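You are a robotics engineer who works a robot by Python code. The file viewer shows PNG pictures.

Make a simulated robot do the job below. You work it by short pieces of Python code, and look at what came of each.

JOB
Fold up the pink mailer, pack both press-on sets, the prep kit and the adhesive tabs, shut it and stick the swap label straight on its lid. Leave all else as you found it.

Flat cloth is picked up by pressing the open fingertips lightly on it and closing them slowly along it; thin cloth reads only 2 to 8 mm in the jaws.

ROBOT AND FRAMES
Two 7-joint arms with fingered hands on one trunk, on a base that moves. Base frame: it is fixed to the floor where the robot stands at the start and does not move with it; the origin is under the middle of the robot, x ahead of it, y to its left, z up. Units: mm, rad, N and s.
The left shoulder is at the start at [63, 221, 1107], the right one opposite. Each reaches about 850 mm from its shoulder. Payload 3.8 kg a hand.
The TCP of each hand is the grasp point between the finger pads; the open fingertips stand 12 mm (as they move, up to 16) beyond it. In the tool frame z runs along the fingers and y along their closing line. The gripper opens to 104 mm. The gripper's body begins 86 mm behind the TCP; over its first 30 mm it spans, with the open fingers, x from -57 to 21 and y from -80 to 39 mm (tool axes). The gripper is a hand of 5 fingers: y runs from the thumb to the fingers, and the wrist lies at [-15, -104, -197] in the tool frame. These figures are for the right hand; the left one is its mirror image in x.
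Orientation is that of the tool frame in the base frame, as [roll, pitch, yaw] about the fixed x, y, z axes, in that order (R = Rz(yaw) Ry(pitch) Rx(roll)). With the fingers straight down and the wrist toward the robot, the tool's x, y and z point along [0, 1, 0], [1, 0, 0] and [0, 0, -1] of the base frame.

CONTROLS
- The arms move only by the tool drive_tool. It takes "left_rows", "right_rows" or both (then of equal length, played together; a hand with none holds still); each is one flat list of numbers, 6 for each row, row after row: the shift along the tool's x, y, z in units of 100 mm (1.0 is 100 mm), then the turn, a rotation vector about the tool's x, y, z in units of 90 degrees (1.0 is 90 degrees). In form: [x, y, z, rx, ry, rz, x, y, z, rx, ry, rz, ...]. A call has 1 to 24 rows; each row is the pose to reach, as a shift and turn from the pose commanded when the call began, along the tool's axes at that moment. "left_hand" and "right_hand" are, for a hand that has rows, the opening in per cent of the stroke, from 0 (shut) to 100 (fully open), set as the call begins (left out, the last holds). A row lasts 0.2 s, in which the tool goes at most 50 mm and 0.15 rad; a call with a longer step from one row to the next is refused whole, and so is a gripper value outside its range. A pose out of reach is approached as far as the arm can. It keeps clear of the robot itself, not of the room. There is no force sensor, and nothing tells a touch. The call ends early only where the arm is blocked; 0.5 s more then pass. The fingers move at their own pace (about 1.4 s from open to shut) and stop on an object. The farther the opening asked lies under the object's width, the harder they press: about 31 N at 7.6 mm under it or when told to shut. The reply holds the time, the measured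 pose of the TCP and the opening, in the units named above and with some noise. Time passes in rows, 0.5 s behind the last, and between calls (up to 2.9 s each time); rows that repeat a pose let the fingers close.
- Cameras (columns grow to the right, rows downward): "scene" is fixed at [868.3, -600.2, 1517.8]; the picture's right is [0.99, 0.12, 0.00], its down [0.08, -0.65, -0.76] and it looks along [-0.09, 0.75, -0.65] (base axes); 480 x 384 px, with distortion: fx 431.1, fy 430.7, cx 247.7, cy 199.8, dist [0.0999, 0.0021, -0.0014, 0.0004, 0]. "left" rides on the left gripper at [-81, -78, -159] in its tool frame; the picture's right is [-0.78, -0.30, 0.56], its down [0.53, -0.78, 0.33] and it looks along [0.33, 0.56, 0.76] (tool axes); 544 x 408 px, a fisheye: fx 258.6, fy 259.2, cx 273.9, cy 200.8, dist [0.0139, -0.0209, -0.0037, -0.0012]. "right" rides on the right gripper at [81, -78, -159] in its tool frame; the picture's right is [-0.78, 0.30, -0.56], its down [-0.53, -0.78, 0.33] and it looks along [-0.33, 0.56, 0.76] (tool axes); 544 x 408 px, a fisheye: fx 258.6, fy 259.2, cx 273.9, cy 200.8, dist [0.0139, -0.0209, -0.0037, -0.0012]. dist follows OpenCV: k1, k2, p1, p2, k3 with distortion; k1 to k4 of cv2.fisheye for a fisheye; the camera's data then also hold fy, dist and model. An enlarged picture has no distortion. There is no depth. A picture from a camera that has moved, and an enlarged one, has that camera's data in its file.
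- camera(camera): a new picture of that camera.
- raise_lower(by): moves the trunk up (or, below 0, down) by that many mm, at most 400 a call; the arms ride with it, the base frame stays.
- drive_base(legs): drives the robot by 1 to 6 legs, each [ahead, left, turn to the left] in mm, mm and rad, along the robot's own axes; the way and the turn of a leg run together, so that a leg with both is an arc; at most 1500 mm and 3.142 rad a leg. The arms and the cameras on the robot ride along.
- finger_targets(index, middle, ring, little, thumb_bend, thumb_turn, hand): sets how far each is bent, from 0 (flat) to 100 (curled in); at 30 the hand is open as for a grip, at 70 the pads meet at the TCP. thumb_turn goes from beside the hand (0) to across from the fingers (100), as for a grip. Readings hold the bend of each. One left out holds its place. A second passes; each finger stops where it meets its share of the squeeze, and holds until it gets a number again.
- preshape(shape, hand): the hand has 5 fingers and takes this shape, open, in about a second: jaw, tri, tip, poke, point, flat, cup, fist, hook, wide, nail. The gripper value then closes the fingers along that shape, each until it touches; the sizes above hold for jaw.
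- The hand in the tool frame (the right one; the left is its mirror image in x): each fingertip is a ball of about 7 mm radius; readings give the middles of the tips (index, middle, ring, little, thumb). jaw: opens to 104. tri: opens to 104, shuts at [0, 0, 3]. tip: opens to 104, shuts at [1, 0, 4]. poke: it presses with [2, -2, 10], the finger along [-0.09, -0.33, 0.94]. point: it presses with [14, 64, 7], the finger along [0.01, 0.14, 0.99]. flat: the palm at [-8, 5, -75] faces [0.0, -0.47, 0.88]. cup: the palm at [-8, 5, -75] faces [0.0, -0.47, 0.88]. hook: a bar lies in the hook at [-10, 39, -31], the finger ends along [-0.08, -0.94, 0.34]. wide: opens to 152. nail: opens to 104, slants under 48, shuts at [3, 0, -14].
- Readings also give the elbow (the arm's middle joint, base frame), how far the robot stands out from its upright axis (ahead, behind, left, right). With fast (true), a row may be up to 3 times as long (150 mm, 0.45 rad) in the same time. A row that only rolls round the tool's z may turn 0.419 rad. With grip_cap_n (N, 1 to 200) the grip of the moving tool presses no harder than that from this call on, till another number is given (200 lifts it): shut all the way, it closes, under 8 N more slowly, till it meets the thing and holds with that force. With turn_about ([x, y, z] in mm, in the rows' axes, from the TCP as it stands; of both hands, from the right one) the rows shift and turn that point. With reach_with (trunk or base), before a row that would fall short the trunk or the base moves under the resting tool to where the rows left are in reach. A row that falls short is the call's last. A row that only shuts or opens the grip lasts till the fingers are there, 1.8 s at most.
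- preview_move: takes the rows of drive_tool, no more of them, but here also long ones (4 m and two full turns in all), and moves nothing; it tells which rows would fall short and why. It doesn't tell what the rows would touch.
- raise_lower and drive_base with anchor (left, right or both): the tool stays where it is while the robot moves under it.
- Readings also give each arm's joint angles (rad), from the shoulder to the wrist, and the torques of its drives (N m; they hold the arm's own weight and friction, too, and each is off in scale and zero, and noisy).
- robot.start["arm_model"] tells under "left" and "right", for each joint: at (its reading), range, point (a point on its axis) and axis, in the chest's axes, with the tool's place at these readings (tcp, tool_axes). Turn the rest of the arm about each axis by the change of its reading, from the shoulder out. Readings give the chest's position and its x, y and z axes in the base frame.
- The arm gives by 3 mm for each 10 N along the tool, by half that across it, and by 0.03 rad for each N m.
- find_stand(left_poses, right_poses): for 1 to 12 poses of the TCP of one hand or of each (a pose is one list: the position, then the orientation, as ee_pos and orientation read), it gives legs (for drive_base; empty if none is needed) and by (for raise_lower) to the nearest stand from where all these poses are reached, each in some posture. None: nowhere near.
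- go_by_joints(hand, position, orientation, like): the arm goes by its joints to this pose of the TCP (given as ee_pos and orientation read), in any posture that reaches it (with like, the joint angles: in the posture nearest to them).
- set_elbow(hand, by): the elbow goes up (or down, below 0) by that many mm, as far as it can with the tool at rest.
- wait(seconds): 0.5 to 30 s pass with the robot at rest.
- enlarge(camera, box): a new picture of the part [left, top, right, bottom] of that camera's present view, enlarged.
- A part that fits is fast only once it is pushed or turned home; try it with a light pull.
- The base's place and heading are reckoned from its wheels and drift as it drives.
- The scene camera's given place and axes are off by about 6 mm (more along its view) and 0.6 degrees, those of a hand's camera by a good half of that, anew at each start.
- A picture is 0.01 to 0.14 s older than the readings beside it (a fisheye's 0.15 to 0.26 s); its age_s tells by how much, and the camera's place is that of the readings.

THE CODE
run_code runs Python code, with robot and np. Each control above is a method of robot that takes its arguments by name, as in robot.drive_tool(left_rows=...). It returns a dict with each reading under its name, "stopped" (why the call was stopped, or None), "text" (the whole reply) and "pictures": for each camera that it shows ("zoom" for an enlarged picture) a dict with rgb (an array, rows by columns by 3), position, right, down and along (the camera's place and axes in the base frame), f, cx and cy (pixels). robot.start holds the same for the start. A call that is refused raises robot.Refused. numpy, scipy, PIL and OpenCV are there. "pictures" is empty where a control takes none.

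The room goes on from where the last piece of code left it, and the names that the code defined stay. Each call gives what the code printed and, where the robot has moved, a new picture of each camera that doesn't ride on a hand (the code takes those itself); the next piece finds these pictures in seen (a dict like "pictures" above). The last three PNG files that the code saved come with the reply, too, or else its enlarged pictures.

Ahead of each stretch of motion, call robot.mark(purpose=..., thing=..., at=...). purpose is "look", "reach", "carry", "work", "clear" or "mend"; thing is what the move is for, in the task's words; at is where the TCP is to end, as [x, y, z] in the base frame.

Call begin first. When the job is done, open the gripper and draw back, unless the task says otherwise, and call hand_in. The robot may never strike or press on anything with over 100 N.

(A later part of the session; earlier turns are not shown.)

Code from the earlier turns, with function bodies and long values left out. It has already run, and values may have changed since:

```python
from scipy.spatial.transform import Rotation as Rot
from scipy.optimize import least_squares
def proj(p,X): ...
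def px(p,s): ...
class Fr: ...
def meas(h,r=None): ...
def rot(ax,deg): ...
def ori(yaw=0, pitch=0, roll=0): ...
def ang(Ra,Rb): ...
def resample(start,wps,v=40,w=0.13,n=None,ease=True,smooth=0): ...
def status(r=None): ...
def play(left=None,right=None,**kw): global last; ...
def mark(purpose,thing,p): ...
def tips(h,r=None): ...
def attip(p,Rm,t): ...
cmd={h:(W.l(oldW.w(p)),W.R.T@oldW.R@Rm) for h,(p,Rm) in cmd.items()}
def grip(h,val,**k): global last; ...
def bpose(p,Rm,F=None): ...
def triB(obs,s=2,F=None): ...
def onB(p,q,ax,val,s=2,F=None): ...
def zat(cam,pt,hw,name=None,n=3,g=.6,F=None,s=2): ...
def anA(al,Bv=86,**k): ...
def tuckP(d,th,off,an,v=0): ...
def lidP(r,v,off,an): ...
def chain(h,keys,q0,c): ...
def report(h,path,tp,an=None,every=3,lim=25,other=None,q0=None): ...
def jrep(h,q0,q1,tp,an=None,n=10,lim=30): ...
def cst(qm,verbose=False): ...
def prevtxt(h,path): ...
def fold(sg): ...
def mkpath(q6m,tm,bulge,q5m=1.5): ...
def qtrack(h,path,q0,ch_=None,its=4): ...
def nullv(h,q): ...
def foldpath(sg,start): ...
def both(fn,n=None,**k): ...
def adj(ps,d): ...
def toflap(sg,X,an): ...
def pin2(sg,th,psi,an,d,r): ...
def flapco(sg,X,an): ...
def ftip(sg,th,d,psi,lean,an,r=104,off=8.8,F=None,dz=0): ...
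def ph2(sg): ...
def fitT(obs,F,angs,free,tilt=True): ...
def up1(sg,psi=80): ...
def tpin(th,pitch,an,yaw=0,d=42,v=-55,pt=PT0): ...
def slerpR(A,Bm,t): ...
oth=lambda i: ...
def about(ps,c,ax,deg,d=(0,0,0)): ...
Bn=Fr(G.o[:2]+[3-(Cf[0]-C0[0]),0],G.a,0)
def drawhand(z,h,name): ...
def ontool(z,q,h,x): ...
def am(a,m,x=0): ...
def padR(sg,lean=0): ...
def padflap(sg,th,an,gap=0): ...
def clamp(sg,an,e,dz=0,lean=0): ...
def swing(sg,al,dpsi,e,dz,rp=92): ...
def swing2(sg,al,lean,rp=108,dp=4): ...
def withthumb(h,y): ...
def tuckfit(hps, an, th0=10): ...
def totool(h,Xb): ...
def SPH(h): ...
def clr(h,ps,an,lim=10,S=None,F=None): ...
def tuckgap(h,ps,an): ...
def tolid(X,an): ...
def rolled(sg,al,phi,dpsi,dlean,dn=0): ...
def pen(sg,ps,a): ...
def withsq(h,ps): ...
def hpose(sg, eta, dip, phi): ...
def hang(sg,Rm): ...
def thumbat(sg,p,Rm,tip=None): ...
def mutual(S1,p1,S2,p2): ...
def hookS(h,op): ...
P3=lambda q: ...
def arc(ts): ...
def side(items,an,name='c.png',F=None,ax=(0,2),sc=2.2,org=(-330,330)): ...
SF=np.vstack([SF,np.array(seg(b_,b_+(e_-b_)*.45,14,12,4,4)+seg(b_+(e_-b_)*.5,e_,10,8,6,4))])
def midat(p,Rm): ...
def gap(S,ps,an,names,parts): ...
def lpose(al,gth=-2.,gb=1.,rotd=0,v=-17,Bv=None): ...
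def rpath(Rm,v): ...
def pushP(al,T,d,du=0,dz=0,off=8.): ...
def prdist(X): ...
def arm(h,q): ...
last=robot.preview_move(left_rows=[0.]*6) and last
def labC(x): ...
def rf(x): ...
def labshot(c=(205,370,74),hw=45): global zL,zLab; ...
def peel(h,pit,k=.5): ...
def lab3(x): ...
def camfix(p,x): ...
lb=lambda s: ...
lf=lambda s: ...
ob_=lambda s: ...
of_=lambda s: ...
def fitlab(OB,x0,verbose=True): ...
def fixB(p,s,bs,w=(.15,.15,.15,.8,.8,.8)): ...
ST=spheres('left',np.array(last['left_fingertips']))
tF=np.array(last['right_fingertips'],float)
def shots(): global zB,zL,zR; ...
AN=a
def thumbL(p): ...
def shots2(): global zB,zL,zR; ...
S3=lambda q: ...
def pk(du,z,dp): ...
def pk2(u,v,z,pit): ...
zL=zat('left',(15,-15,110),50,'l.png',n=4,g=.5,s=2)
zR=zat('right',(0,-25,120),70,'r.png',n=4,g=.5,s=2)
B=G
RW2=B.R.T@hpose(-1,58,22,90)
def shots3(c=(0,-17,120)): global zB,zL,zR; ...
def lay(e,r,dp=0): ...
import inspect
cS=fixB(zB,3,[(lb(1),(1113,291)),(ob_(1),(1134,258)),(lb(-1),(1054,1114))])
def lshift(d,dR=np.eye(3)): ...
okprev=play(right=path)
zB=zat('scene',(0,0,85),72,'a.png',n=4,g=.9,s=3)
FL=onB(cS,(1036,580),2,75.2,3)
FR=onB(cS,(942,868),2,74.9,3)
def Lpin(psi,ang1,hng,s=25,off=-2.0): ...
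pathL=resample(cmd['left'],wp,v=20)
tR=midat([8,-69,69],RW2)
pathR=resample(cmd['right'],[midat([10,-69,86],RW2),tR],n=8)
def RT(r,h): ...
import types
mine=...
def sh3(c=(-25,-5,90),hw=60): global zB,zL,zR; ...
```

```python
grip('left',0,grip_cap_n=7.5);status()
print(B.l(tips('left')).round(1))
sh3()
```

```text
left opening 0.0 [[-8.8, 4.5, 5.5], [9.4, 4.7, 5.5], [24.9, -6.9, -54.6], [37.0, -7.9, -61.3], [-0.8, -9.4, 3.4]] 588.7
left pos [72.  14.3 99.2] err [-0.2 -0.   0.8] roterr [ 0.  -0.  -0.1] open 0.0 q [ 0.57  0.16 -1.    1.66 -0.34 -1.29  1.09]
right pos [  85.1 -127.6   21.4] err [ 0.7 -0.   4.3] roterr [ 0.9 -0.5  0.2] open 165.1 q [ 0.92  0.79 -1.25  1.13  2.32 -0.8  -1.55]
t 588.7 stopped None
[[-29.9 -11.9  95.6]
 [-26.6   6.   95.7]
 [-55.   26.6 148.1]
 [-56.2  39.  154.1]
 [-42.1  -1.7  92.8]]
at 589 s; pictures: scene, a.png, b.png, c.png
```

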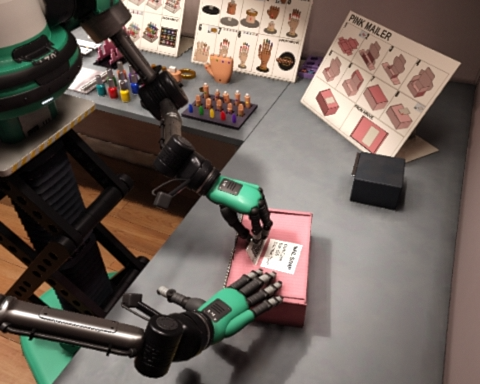

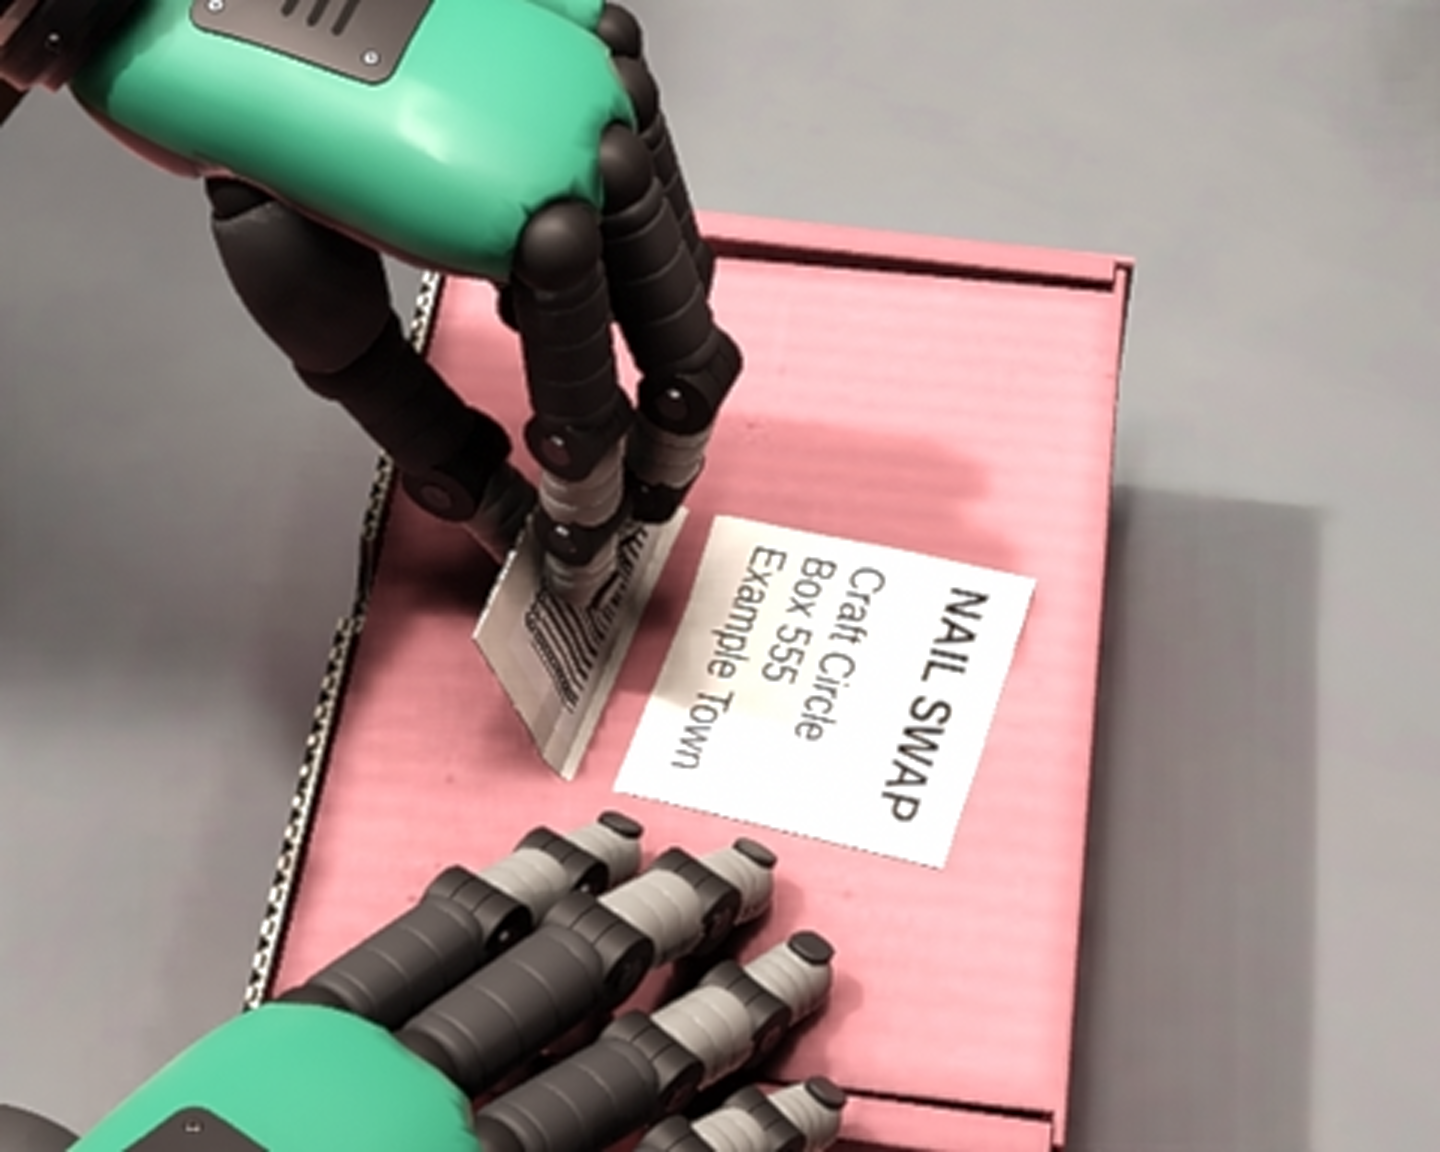

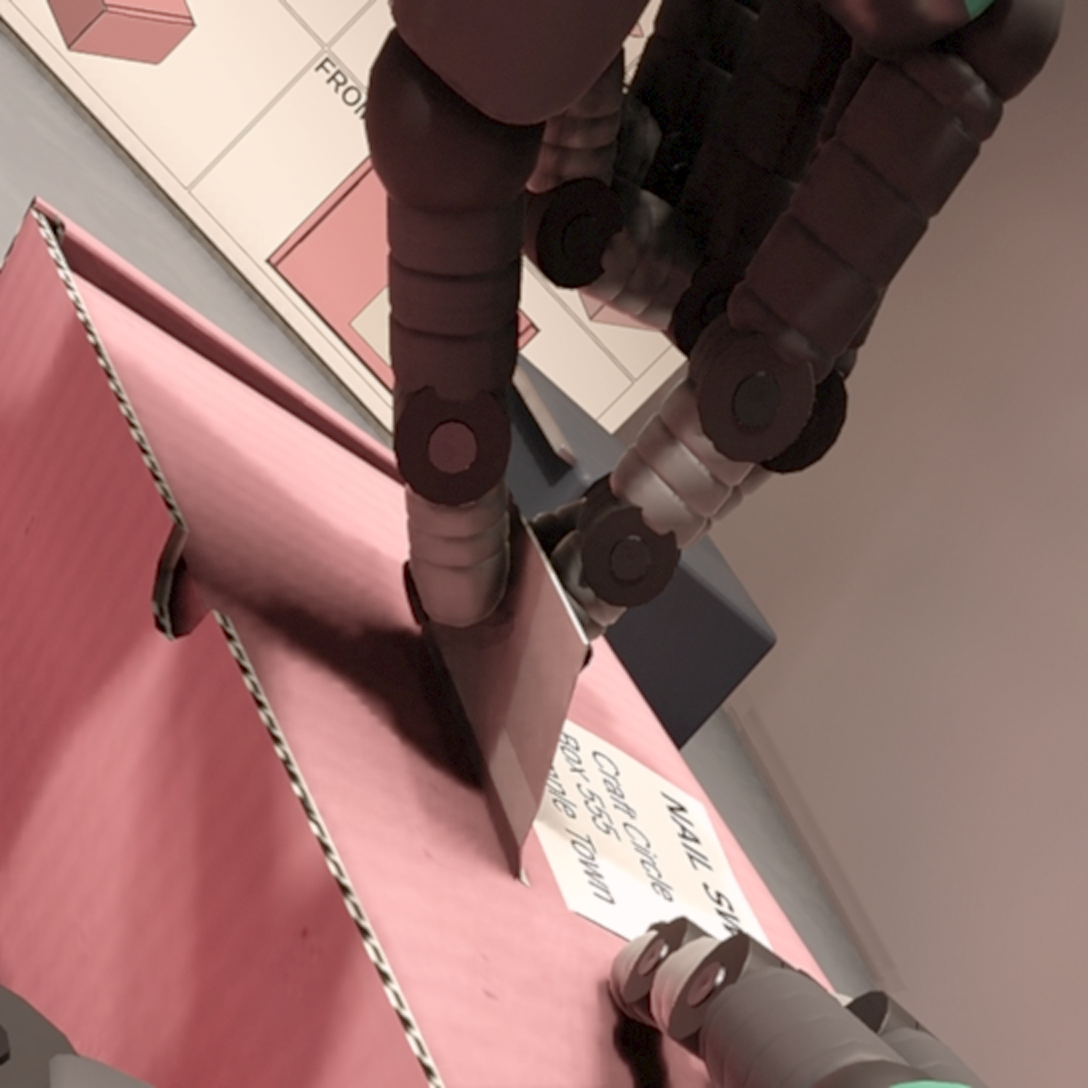

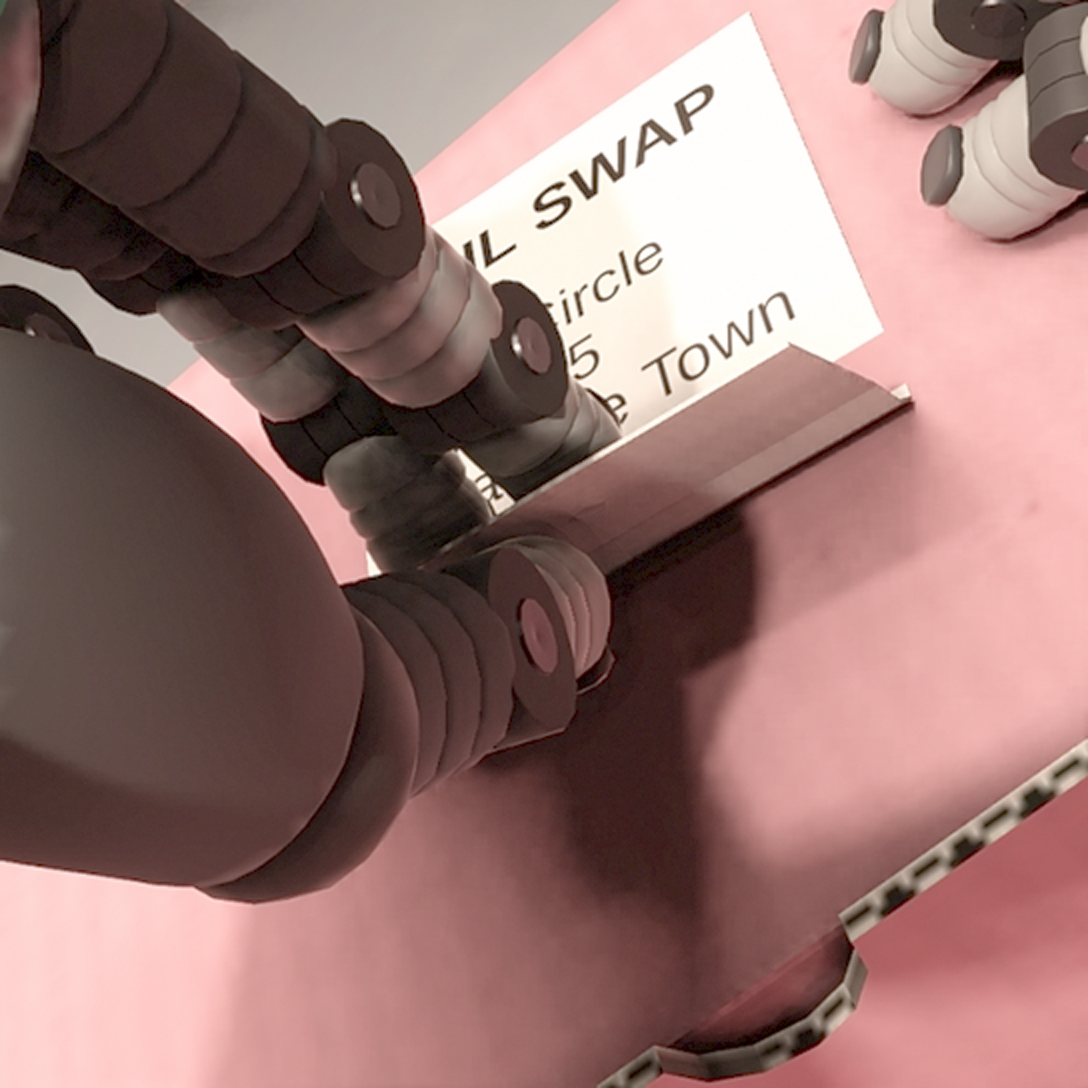

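```python
L0=cmd['left']
def twist(deg,lift=0,piv=(48,-6),d=(0,0),base=None):
    base=base or L0;c=np.array([piv[0],piv[1],0.]);Rz=rot('z',deg)
    return bpose(c+Rz@(B.l(base[0])-c)+[d[0],d[1],lift],Rz@B.R.T@base[1])
mark('mend','swap label: twist it straight',twist(9.6)[0])
okprev=play(left=[twist(5.5*t,3.5*t) for t in (.25,.6,1)]);status()
print(last['left_fingertips']);print(B.l(tips('left')).round(1))
sh3()
```

```text
left pos [ 72.2   6.8 101.4] err [-1.7  0.3 -0.5] roterr [ 0.2 -0.2 -0.1] open 0.0 q [ 0.58  0.08 -1.    1.59 -0.41 -1.37  1.14]
right pos [  84.7 -127.6   22. ] err [ 0.2 -0.   4.9] roterr [ 1.1 -0.7  0.1] open 165.0 q [ 0.91  0.79 -1.25  1.13  2.32 -0.8  -1.55]
t 589.8 stopped None
[[-8.2, 2.2, 4.1], [9.1, 3.7, 4.3], [24.9, -6.7, -64.1], [35.9, -5.4, -68.7], [-0.1, -7.5, 2.7]]
[[-32.9 -18.   98.3]
 [-30.2  -0.8  98.7]
 [-62.4  17.2 159.3]
 [-61.9  28.2 164.1]
 [-41.9  -9.2  96.3]]
at 590 s; pictures: scene, a.png, b.png, c.png
```

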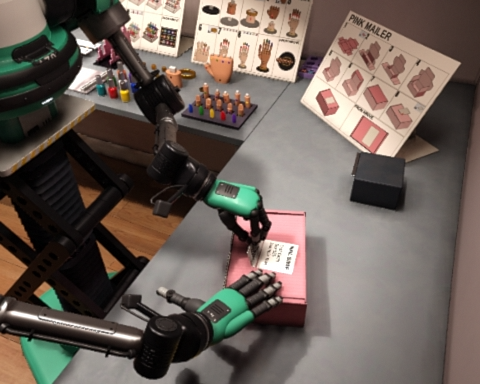

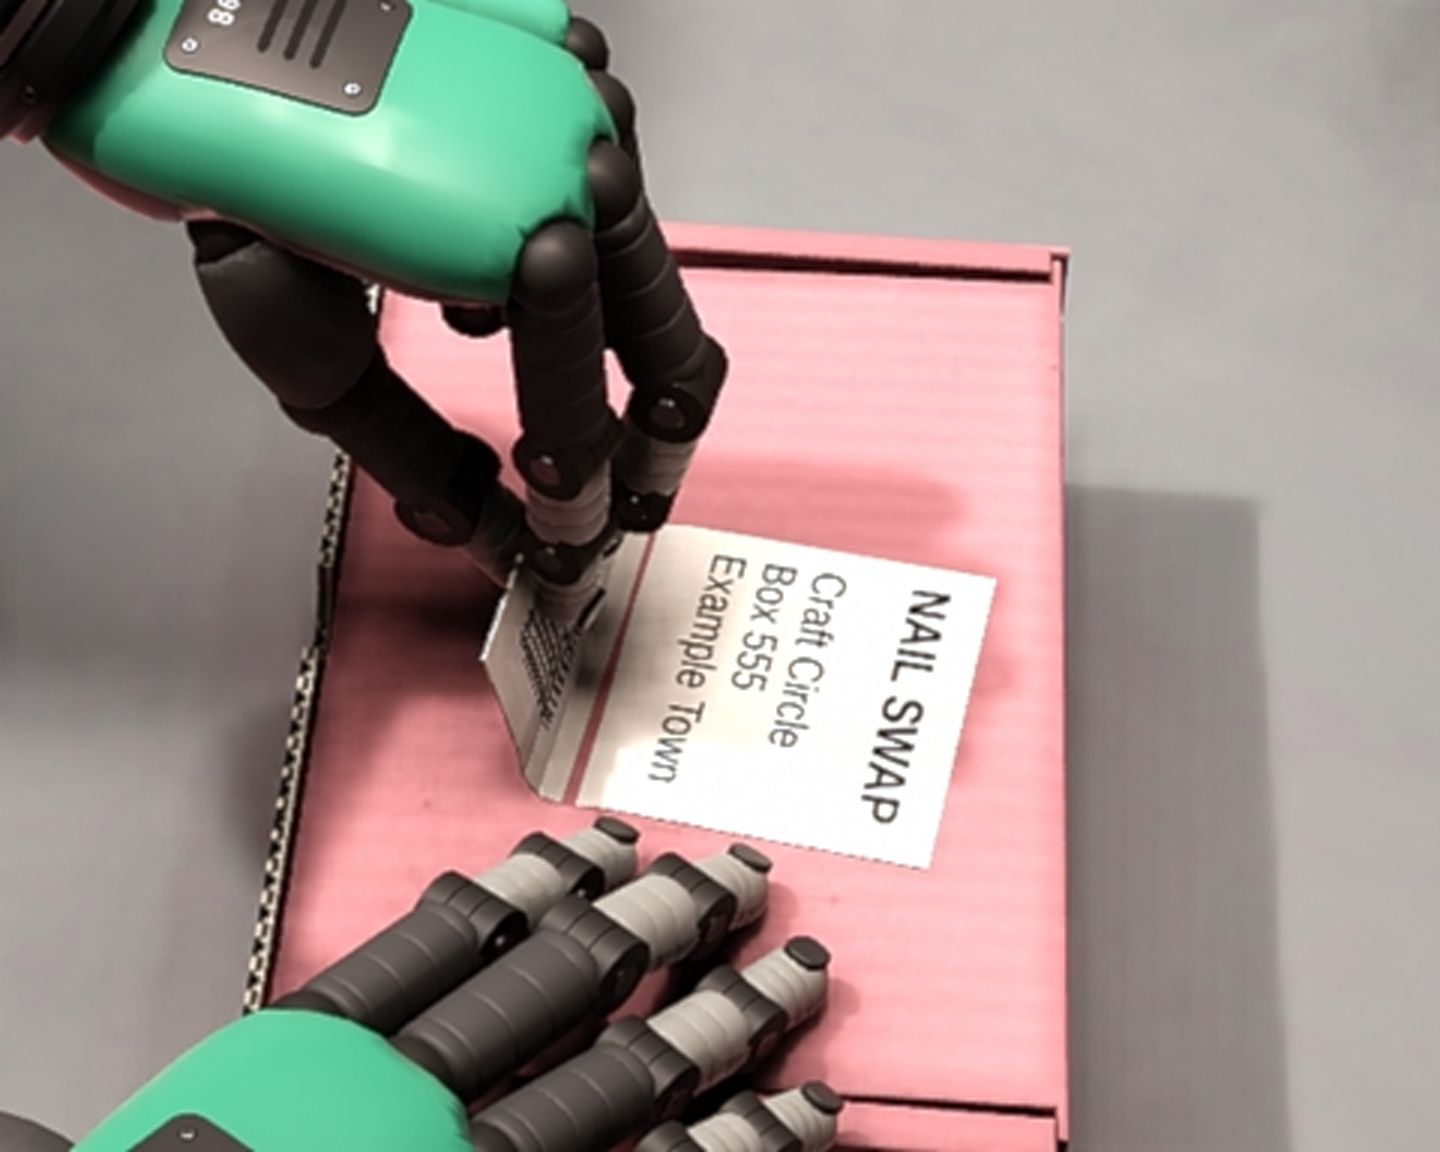

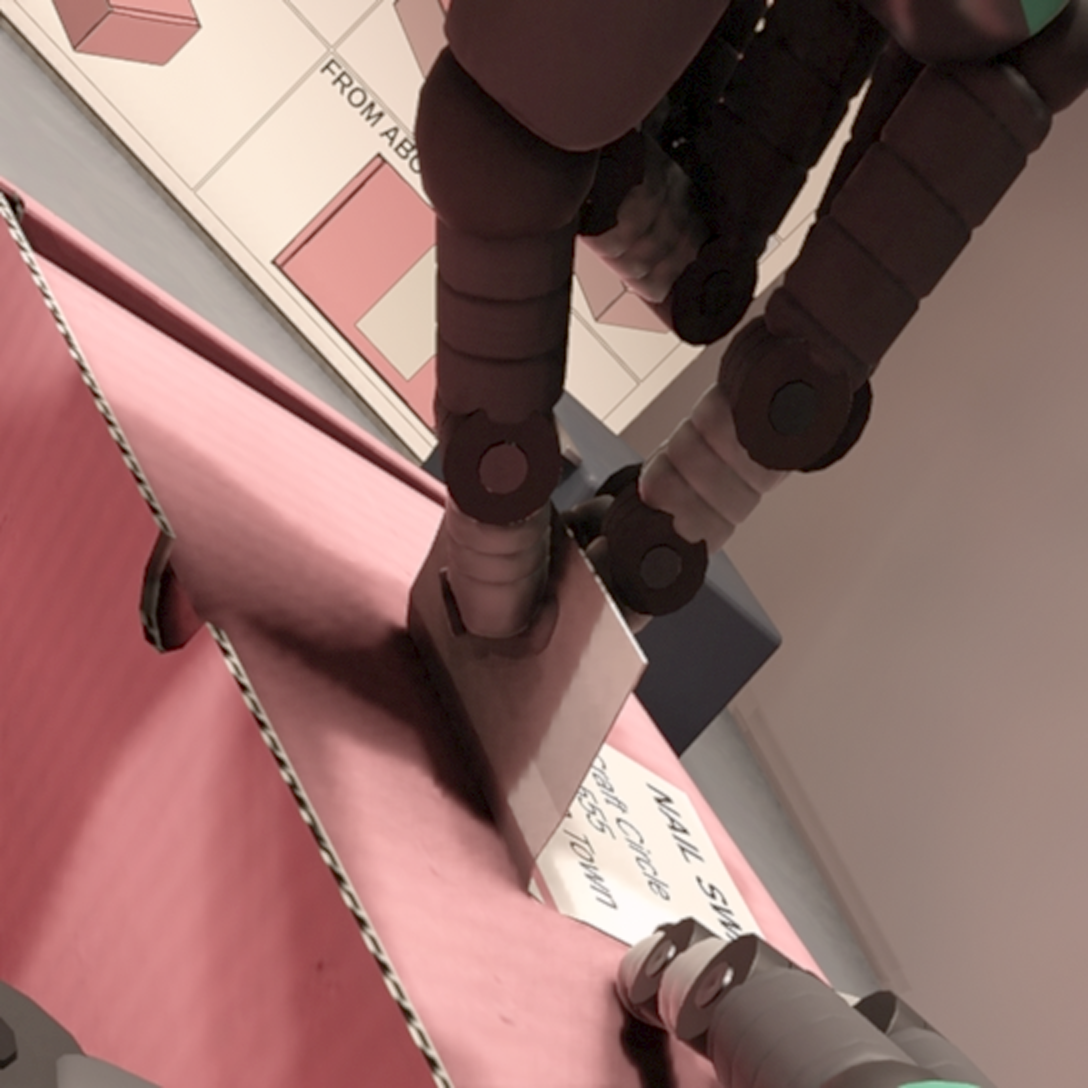

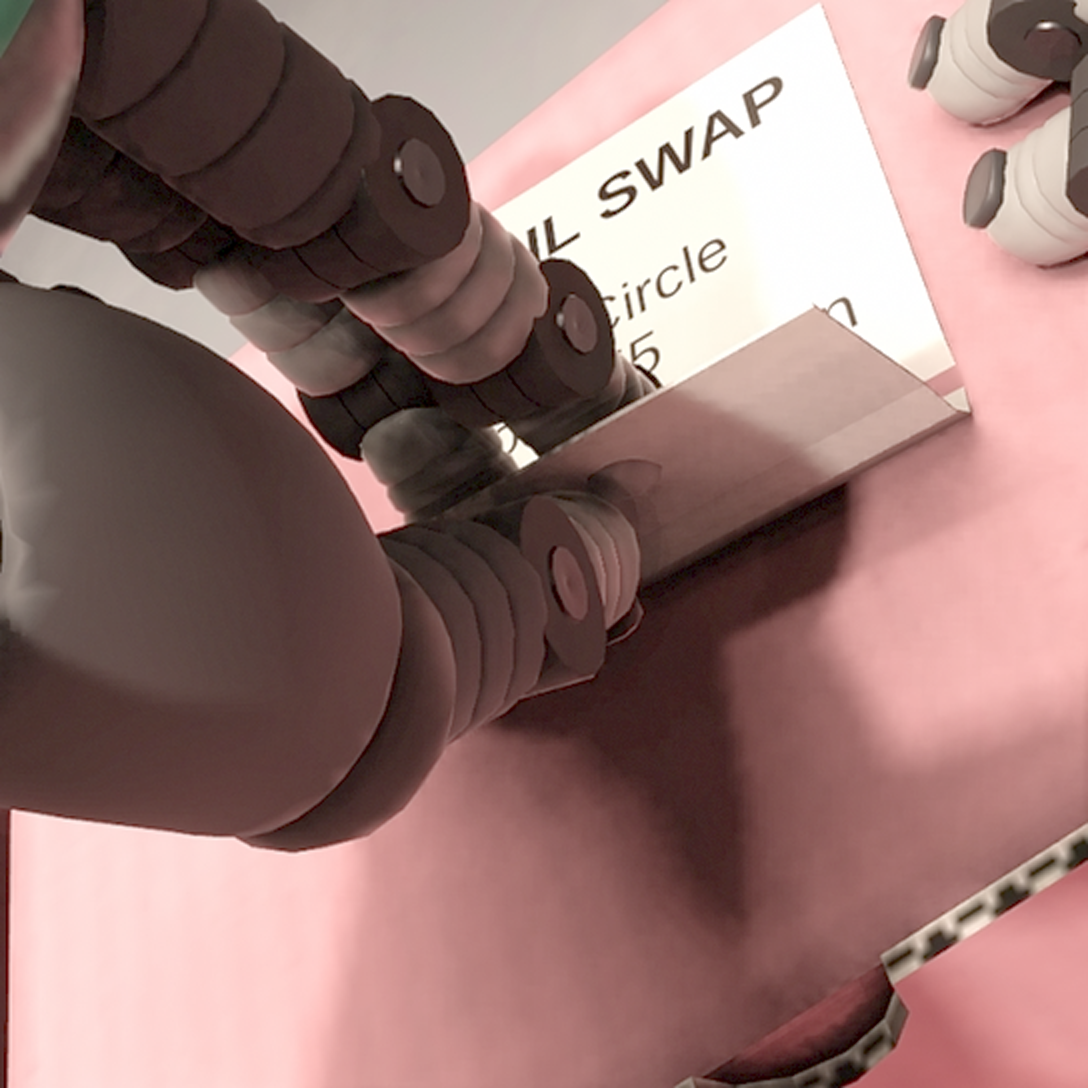

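```python
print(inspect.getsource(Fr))
def refit(cam,obs,s=3,B0=None):
    B0=B0 or B;x0=np.r_[B0.w(np.zeros(3))[:2],np.degrees(np.arctan2(B0.R[1,0],B0.R[0,0]))]
    def rf(x):
        F=Fr((x[0],x[1]),x[2]);o=[]
        for X,u in obs:
            Xw=F.w(np.array(X,float)[None]);o+=list((proj(cam,Xw)[0]-px(u,s))*np.linalg.norm(Xw-cam['position'])/cam['f'])
        return np.array(o)
    so=least_squares(rf,x0);print(x0.round(1),'->',so.x.round(1),so.fun.round(1));return Fr((so.x[0],so.x[1]),so.x[2])
Bold=B
print(B.w(np.zeros(3)))
Bn=refit(cS,[(lb(1),(1051,282)),(ob_(1),(1070,248)),(lb(-1),(1059,1108))])
FL=onB(cS,(997,579),2,75.2,3,Bn);FR=onB(cS,(928,869),2,74.9,3,Bn);print(FL,FR,np.degrees(np.arctan2(FR[0]-FL[0],FL[1]-FR[1])))
print(onB(cS,(577,805),2,72.2,3,Bn))
print(Bn.l(tips('left')).round(1));print(Bn.l(tips('right')).round(1))
for phi in (82,90,98):
    Rm=hpose(-1,58,22,phi);Rm=B.R.T@Rm if np.abs(B.R.T@hpose(-1,58,22,90)-RW2).max()<.01 else Rm
    print(phi,((tF-tF[1])@Rm.T).round(1).tolist())
```

```text
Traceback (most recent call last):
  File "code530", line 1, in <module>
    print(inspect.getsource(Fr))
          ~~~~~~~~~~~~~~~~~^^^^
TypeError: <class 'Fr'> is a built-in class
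at 590 s; pictures: none, as the robot has not moved
```

```python
def refit(cam,obs,s=3,B0=None):
    B0=B0 or B;x0=np.r_[B0.w(np.zeros(3))[:2],np.degrees(np.arctan2(B0.R[1,0],B0.R[0,0]))]
    def rf(x):
        F=Fr((x[0],x[1]),x[2]);o=[]
        for X,u in obs:
            Xw=F.w(np.array(X,float)[None]);o+=list((proj(cam,Xw)[0]-px(u,s))*np.linalg.norm(Xw-cam['position'])/cam['f'])
        return np.array(o)
    so=least_squares(rf,x0);print(x0.round(1),'->',so.x.round(1),so.fun.round(1));return Fr((so.x[0],so.x[1]),so.x[2])
Bold=B
print(B.w(np.zeros(3)))
Bn=refit(cS,[(lb(1),(1051,282)),(ob_(1),(1070,248)),(lb(-1),(1059,1108))])
FL=onB(cS,(997,579),2,75.2,3,Bn);FR=onB(cS,(928,869),2,74.9,3,Bn);print(FL,FR,np.degrees(np.arctan2(FR[0]-FL[0],FL[1]-FR[1])))
print(onB(cS,(577,805),2,72.2,3,Bn))
print(Bn.l(tips('left')).round(1));print(Bn.l(tips('right')).round(1))
for phi in (82,90,98):
    Rm=hpose(-1,58,22,phi);Rm=B.R.T@Rm if np.abs(B.R.T@hpose(-1,58,22,90)-RW2).max()<.01 else Rm
    print(phi,((tF-tF[1])@Rm.T).round(1).tolist())
```

```text
[105.18722997  23.65405871   0.        ]
Traceback (most recent call last):
  File "code531", line 11, in <module>
    Bn=refit(cS,[(lb(1),(1051,282)),(ob_(1),(1070,248)),(lb(-1),(1059,1108))])
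  File "code531", line 8, in refit
    so=least_squares(rf,x0);print(x0.round(1),'->',so.x.round(1),so.fun.round(1));return Fr((so.x[0],so.x[1]),so.x[2])
  File "code531", line 4, in rf
    F=Fr((x[0],x[1]),x[2]);o=[]
TypeError: Fr.__init__() missing 1 required positional argument: 'z'
at 590 s; pictures: none, as the robot has not moved
```

```python
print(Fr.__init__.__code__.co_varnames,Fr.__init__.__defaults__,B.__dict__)
import copy
def mkB(x,y,deg):
    F=copy.copy(Bold)
    for k_,v_ in Bold.__dict__.items():
        v_=np.asarray(v_)
        if v_.shape==(3,3): setattr(F,k_,rot('z',deg))
        elif v_.shape==(3,): setattr(F,k_,np.array([x,y,v_[2]],float))
    return F
def refit(cam,obs,s=3,B0=None):
    B0=B0 or B;x0=np.r_[B0.w(np.zeros(3))[:2],np.degrees(np.arctan2(B0.R[1,0],B0.R[0,0]))]
    def rf(x):
        F=mkB(*x);o=[]
        for X,u in obs:
            Xw=F.w(np.array(X,float)[None]);o+=list((proj(cam,Xw)[0]-px(u,s))*np.linalg.norm(Xw-cam['position'])/cam['f'])
        return np.array(o)
    so=least_squares(rf,x0);print(x0.round(1),'->',so.x.round(1),so.fun.round(1));return mkB(*so.x)
Bn=refit(cS,[(lb(1),(1051,282)),(ob_(1),(1070,248)),(lb(-1),(1059,1108))])
FL=onB(cS,(997,579),2,75.2,3,Bn);FR=onB(cS,(928,869),2,74.9,3,Bn);print(FL,FR,np.degrees(np.arctan2(FR[0]-FL[0],FL[1]-FR[1])))
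print(onB(cS,(577,805),2,72.2,3,Bn))
print(Bn.l(tips('left')).round(1));print(Bn.l(tips('right')).round(1))
for phi in (82,90,98):
    Rm=hpose(-1,58,22,phi);Rm=B.R.T@Rm if np.abs(B.R.T@hpose(-1,58,22,90)-RW2).max()<.01 else Rm
    print(phi,((tF-tF[1])@Rm.T).round(1).tolist())
```

```text
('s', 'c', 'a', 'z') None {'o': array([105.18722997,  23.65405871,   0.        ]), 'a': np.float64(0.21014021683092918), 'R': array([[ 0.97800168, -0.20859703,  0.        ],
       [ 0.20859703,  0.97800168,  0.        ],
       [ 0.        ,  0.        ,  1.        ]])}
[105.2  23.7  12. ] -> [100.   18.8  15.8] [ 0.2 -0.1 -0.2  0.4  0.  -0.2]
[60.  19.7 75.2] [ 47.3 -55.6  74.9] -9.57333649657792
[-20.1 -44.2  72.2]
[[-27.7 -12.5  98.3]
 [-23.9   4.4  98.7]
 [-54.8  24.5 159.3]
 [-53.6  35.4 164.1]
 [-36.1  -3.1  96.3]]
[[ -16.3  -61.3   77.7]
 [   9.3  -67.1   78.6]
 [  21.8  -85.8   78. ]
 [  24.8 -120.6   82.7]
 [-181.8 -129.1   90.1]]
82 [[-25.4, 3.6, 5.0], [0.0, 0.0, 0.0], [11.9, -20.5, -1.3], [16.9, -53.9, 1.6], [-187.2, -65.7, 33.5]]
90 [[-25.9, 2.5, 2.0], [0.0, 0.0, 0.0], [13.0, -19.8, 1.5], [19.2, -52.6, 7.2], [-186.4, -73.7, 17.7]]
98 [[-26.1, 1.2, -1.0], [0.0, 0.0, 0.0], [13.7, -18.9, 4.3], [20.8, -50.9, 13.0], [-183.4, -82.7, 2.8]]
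at 590 s; pictures: none, as the robot has not moved
```

```python
Bn.a=np.radians(15.8);Bn.a=np.arctan2(Bn.R[1,0],Bn.R[0,0]);B=Bn
def sh3(c=(-25,-5,90),hw=60):
    global zB,zL,zR
    zB=zat('scene',(0,0,85),72,'a.png',n=4,g=.9,s=3,F=Bold)
    zR=zat('right',c,hw+10,'b.png',n=3,g=.6,s=2)
    zL=zat('left',c,hw+10,'c.png',n=3,g=.5,s=2)
mid=cmd['right'][0]+cmd['right'][1]@tF[1];print(B.l(mid))
Rr=Bold.R@(Bold.R.T@(B.R.T@Bold.R).T@Bold.R) if False else None
R95=(Bold.R@B.R.T)@hpose(-1,58,22,95)   # same heading as now, rolled toward the index
print(np.degrees(ang(R95,cmd['right'][1])))
tR=attip(mid+[0,0,-4],R95,tF[1])
print(clr('right',tR,AN,6,SF),mutual(SF,tR,ST,cmd['left']))
pl0=B.l(cmd['left'][0]);print(pl0, B.l(meas('left')[0]))
```

```text
[  9.80082706 -66.0959392   69.        ]
5.000000000000013
lid/rin:-9 lid/mid:-9 lid/ind:-8 sR/lit:-7 sR/rin:-7 oR/lit:-6 iR/rin:-6 oR/rin:-5 dR/rin:-4 sR/mid:-1 iR/lit:-0 iR/mid:-0 sR/ind:1 iR/ind:1 eBR/lit:2 dR/lit:2 oR/mid:3 lid/lit:3 dR/mid:3 oR/ind:4 dR/ind:6 41.34248939038549
[-28.50246811  -4.62072212 101.89719941] [-30.02870131  -3.90624796 101.41198332]
at 590 s; pictures: none, as the robot has not moved
```

```python
def Lat(p,psi=-9.6,a1=70): return bpose(p,ori(psi,90-a1,0))
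pl=Lat([-29.5,-4.0,110])
mark('mend','swap label: peel it off the lid',Lat([-15,-6,135])[0])
pa=Lat([-29.5,-4.0,101.9])
okprev=play(left=[pa,pa]+resample(pa,[pl],n=3),right=resample(cmd['right'],[tR],n=2));status()
print(last['left_fingertips']);print(B.l(tips('left')).round(1));print(B.l(tips('right')).round(1))
sh3()
```

```text
left pos [ 71.1   6.2 110.8] err [-1.6 -0.7  0.8] roterr [ 0.1 -0.2  0.1] open 0.0 q [ 0.58  0.1  -0.99  1.63 -0.39 -1.37  1.11]
right pos [  91.5 -129.2   18.1] err [0.2 1.1 5.6] roterr [ 1.6 -0.7  0.2] open 165.7 q [ 0.89  0.78 -1.22  1.12  2.31 -0.78 -1.64]
t 591.3 stopped None
[[-9.6, 3.5, 4.4], [9.1, 3.7, 4.3], [24.7, -3.7, -66.4], [37.1, -5.1, -70.1], [-0.1, -7.5, 2.7]]
[[-28.1 -14.5 107.9]
 [-24.9   3.9 108.1]
 [-53.2  24.3 171.9]
 [-53.8  37.  174.9]
 [-37.3  -3.3 105.7]]
[[ -16.5  -61.    76.3]
 [   9.2  -64.8   77.5]
 [  22.1  -84.9   78.8]
 [  25.9 -119.2   83.3]
 [-181.5 -134.2   76.5]]
at 591 s; pictures: scene, a.png, b.png, c.png
```

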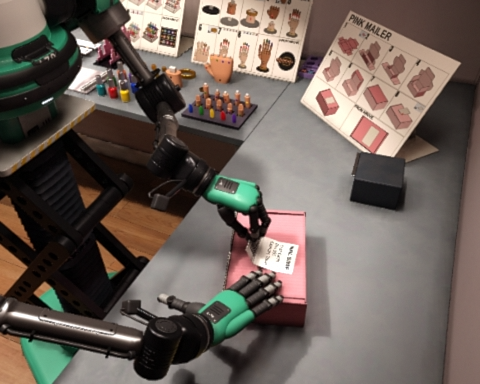

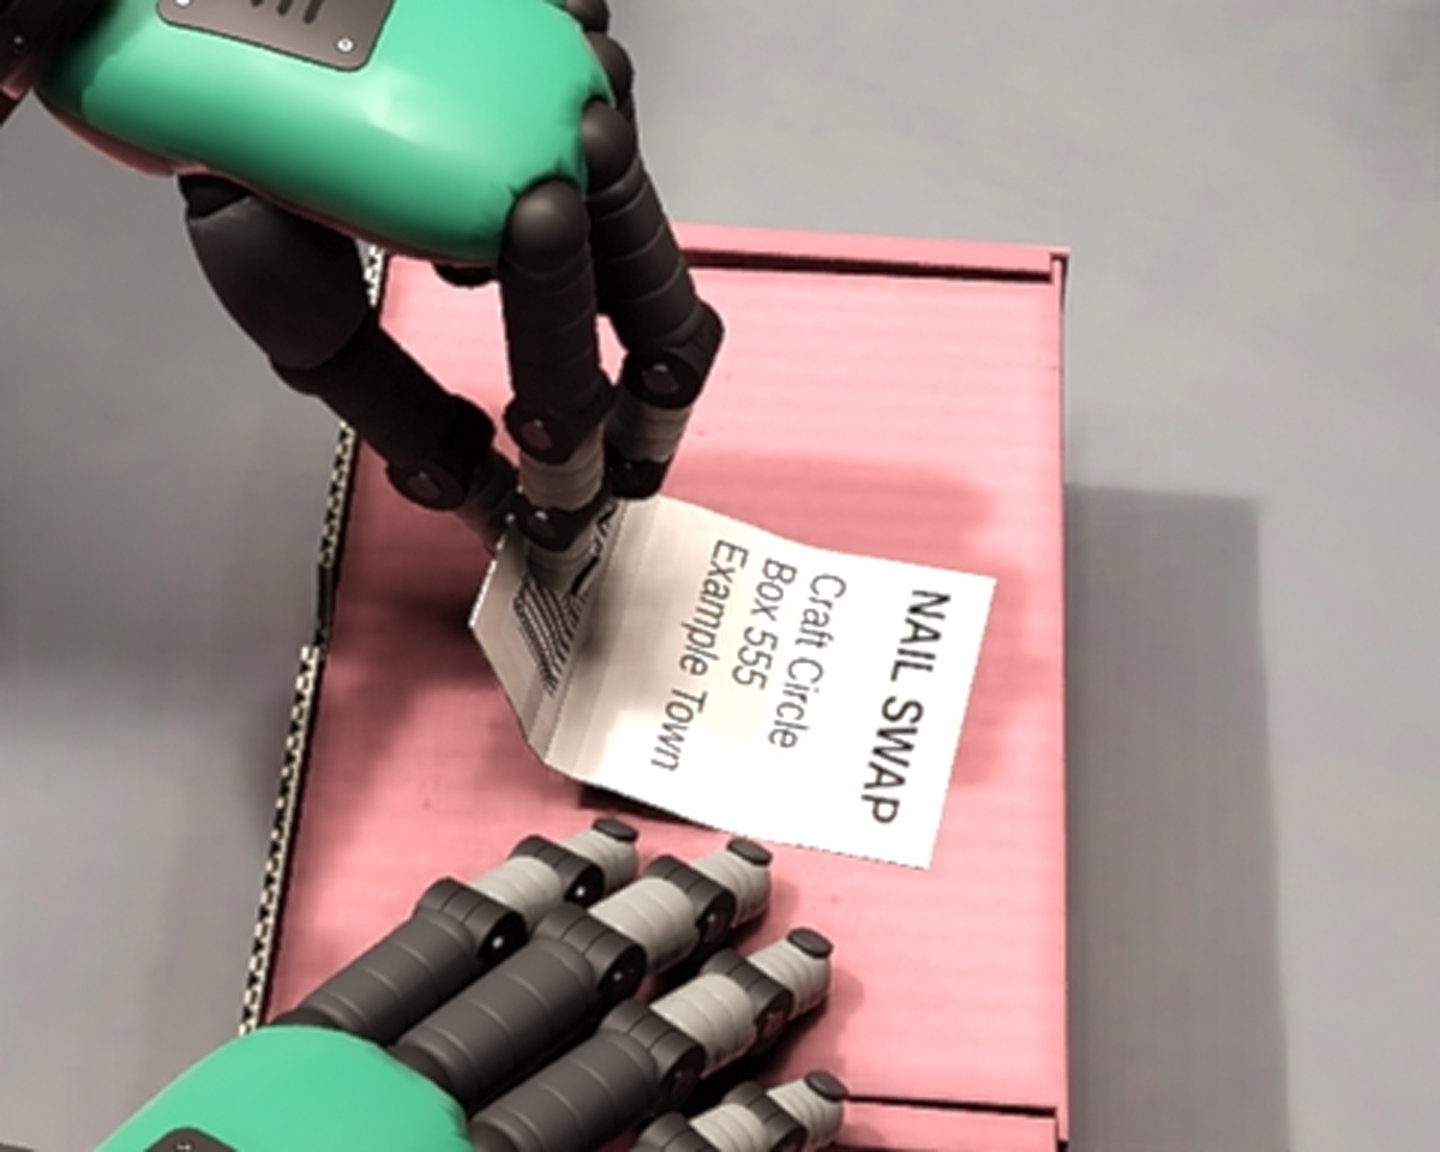

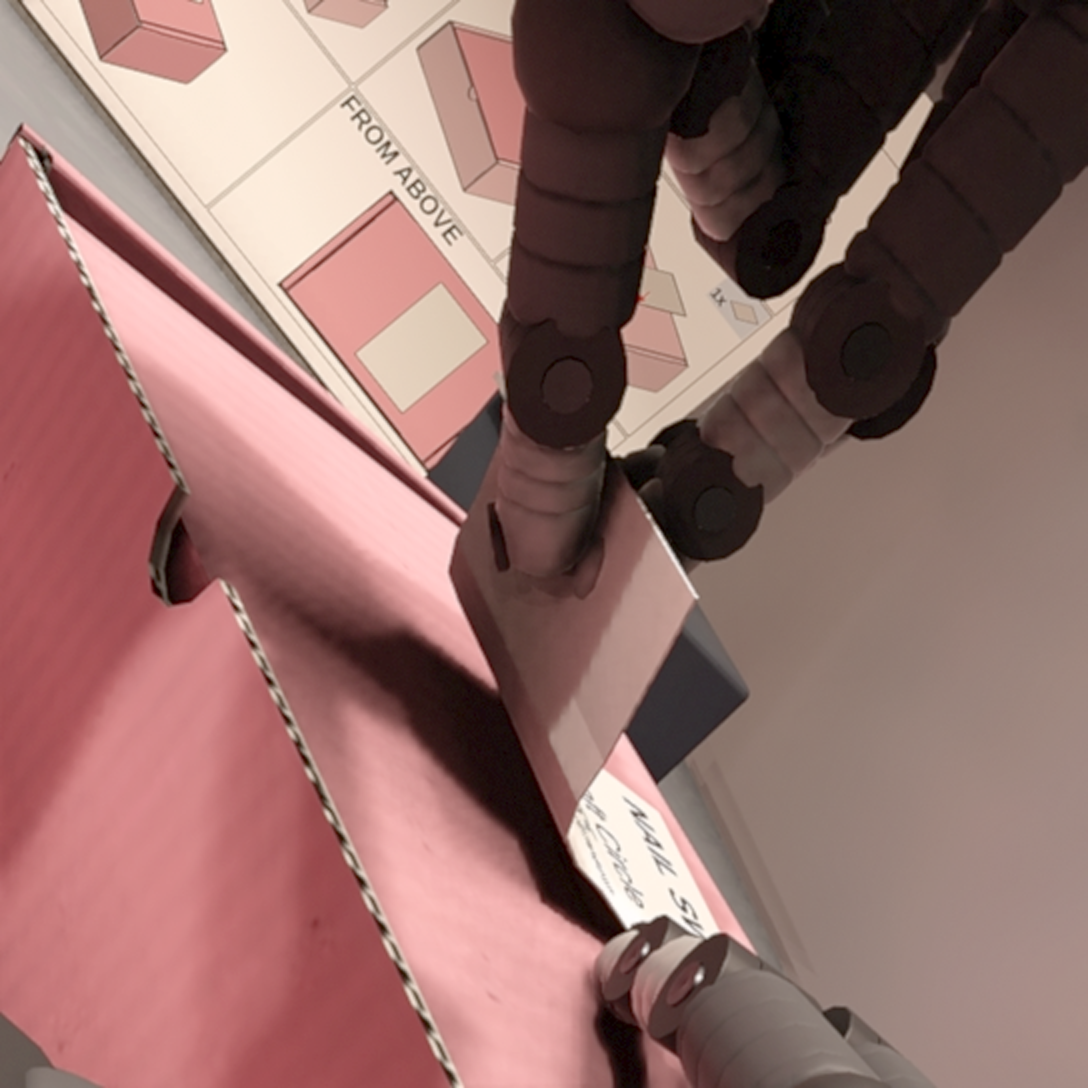

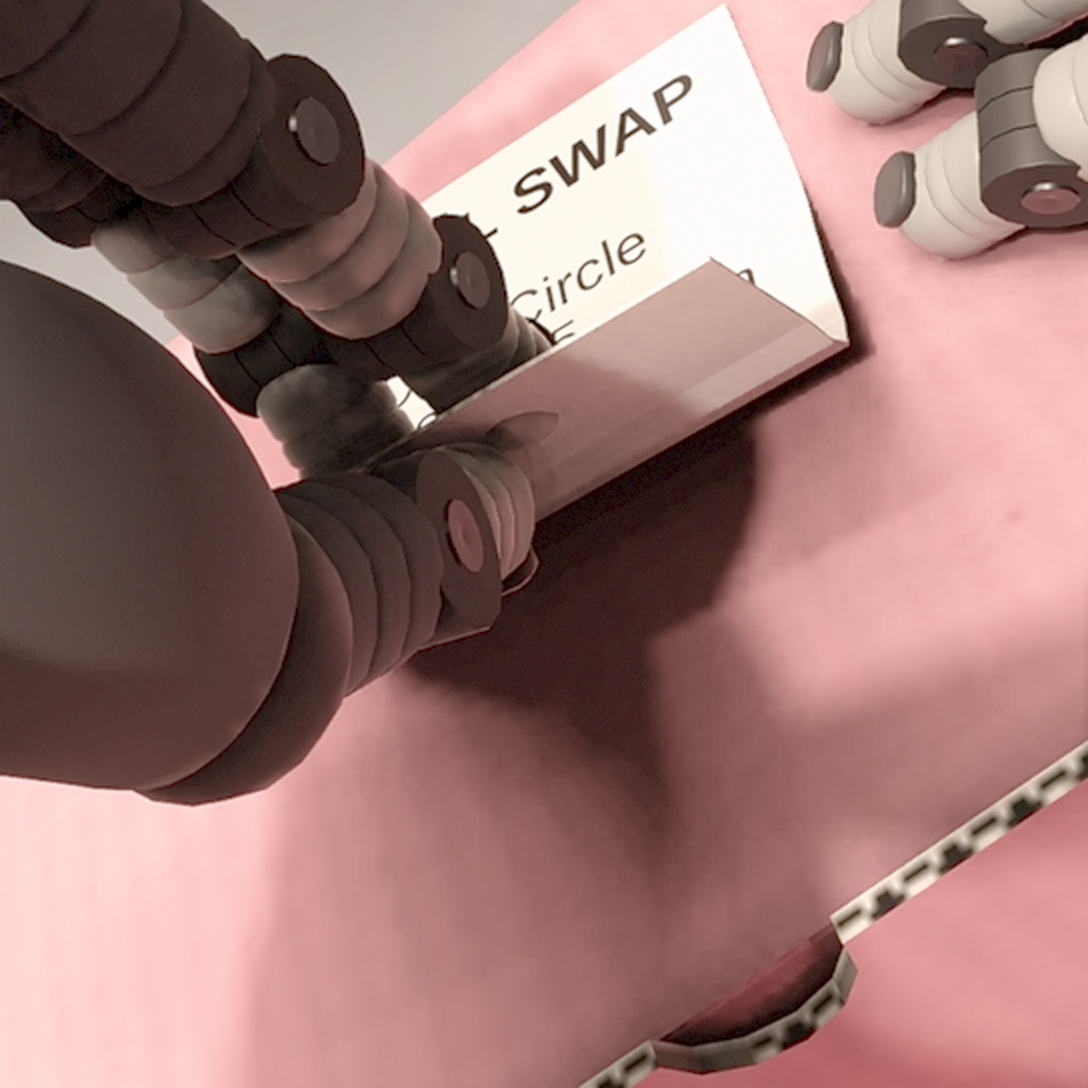

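```python
h12R,_=triB([(cS,np.array((545,763))*2/3),(zR,(568,835)),(zL,(846,345))]);print(h12R,_)
print(triB([(cS,np.array((469,627))*2/3),(zR,(697,598)),(zL,(712,258))]))
hh=np.array([np.cos(np.radians(9.6)),-np.sin(np.radians(9.6)),0]);vv=np.array([-hh[1],hh[0],0])
far=np.array([53.7,-18,75.0]);h23=far-38.8*hh;h23[2]=73.7
h12=h12R+38.3*vv;print(h23,h12,np.linalg.norm(h12-h23),np.degrees(np.arctan2(h12[2]-h23[2],(h23-h12)@hh)))
print('tcp cmd - h12',B.l(cmd['left'][0])-h12)
```

```text
[-27.1 -42.9  82.5] [0.6 0.7 0.8]
(array([-41.6, -41.4, 117.5]), array([0.4, 0.2, 0.5]))
[ 15.44335376 -11.52937263  73.7       ] [-20.712757    -5.13635178  82.5       ] 37.75678827732301 13.478283745472558
tcp cmd - h12 [-8.787243    1.13635178 27.5       ]
at 591 s; pictures: none, as the robot has not moved
```

```python
offT=np.array([-8.8,1.1,27.5])
def arc(b,r=37.8): b=np.radians(b);return h23+r*(-np.cos(b)*hh+np.sin(b)*np.array([0,0,1.]))+offT
path=[Lat(arc(b)) for b in (25,42,58,70)]+[Lat(arc(72,r)) for r in (41,44.5,47)]
print([B.l(p[0]).round(0) for p in path])
okprev=play(left=path);status()
print(last['left_fingertips']);print(B.l(tips('left')).round(1));print(B.l(tips('right')).round(1))
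sh3((10,-10,105),70)
```

```text
[array([-27.,  -5., 117.]), array([-21.,  -6., 126.]), array([-13.,  -7., 133.]), array([ -6.,  -8., 137.]), array([ -6.,  -8., 140.]), array([ -7.,  -8., 144.]), array([ -8.,  -8., 146.])]
left pos [ 93.3   7.2 146.3] err [-1.5 -1.8  0.4] roterr [ 0.1 -0.1  0.1] open 0.0 q [ 0.66  0.08 -0.95  1.61 -0.32 -1.4   1.05]
right pos [  91.6 -129.3   18.4] err [0.3 1.  5.9] roterr [ 1.6 -0.6  0.1] open 165.7 q [ 0.89  0.78 -1.22  1.12  2.31 -0.78 -1.64]
t 593.0 stopped None
[[-10.2, 2.7, 4.0], [9.1, 3.7, 4.3], [24.7, -3.7, -66.4], [37.1, -5.1, -70.1], [0.0, -9.0, 3.2]]
[[ -7.4 -20.  143.5]
 [ -3.2  -1.2 143.6]
 [-31.5  19.3 207.4]
 [-32.   31.9 210.4]
 [-16.8  -8.1 140.2]]
[[ -14.9  -60.3   74.9]
 [   9.5  -64.9   77.7]
 [  21.8  -84.8   77.1]
 [  26.1 -119.4   83.6]
 [-180.9 -134.2   77.6]]
at 593 s; pictures: scene, a.png, b.png, c.png
```

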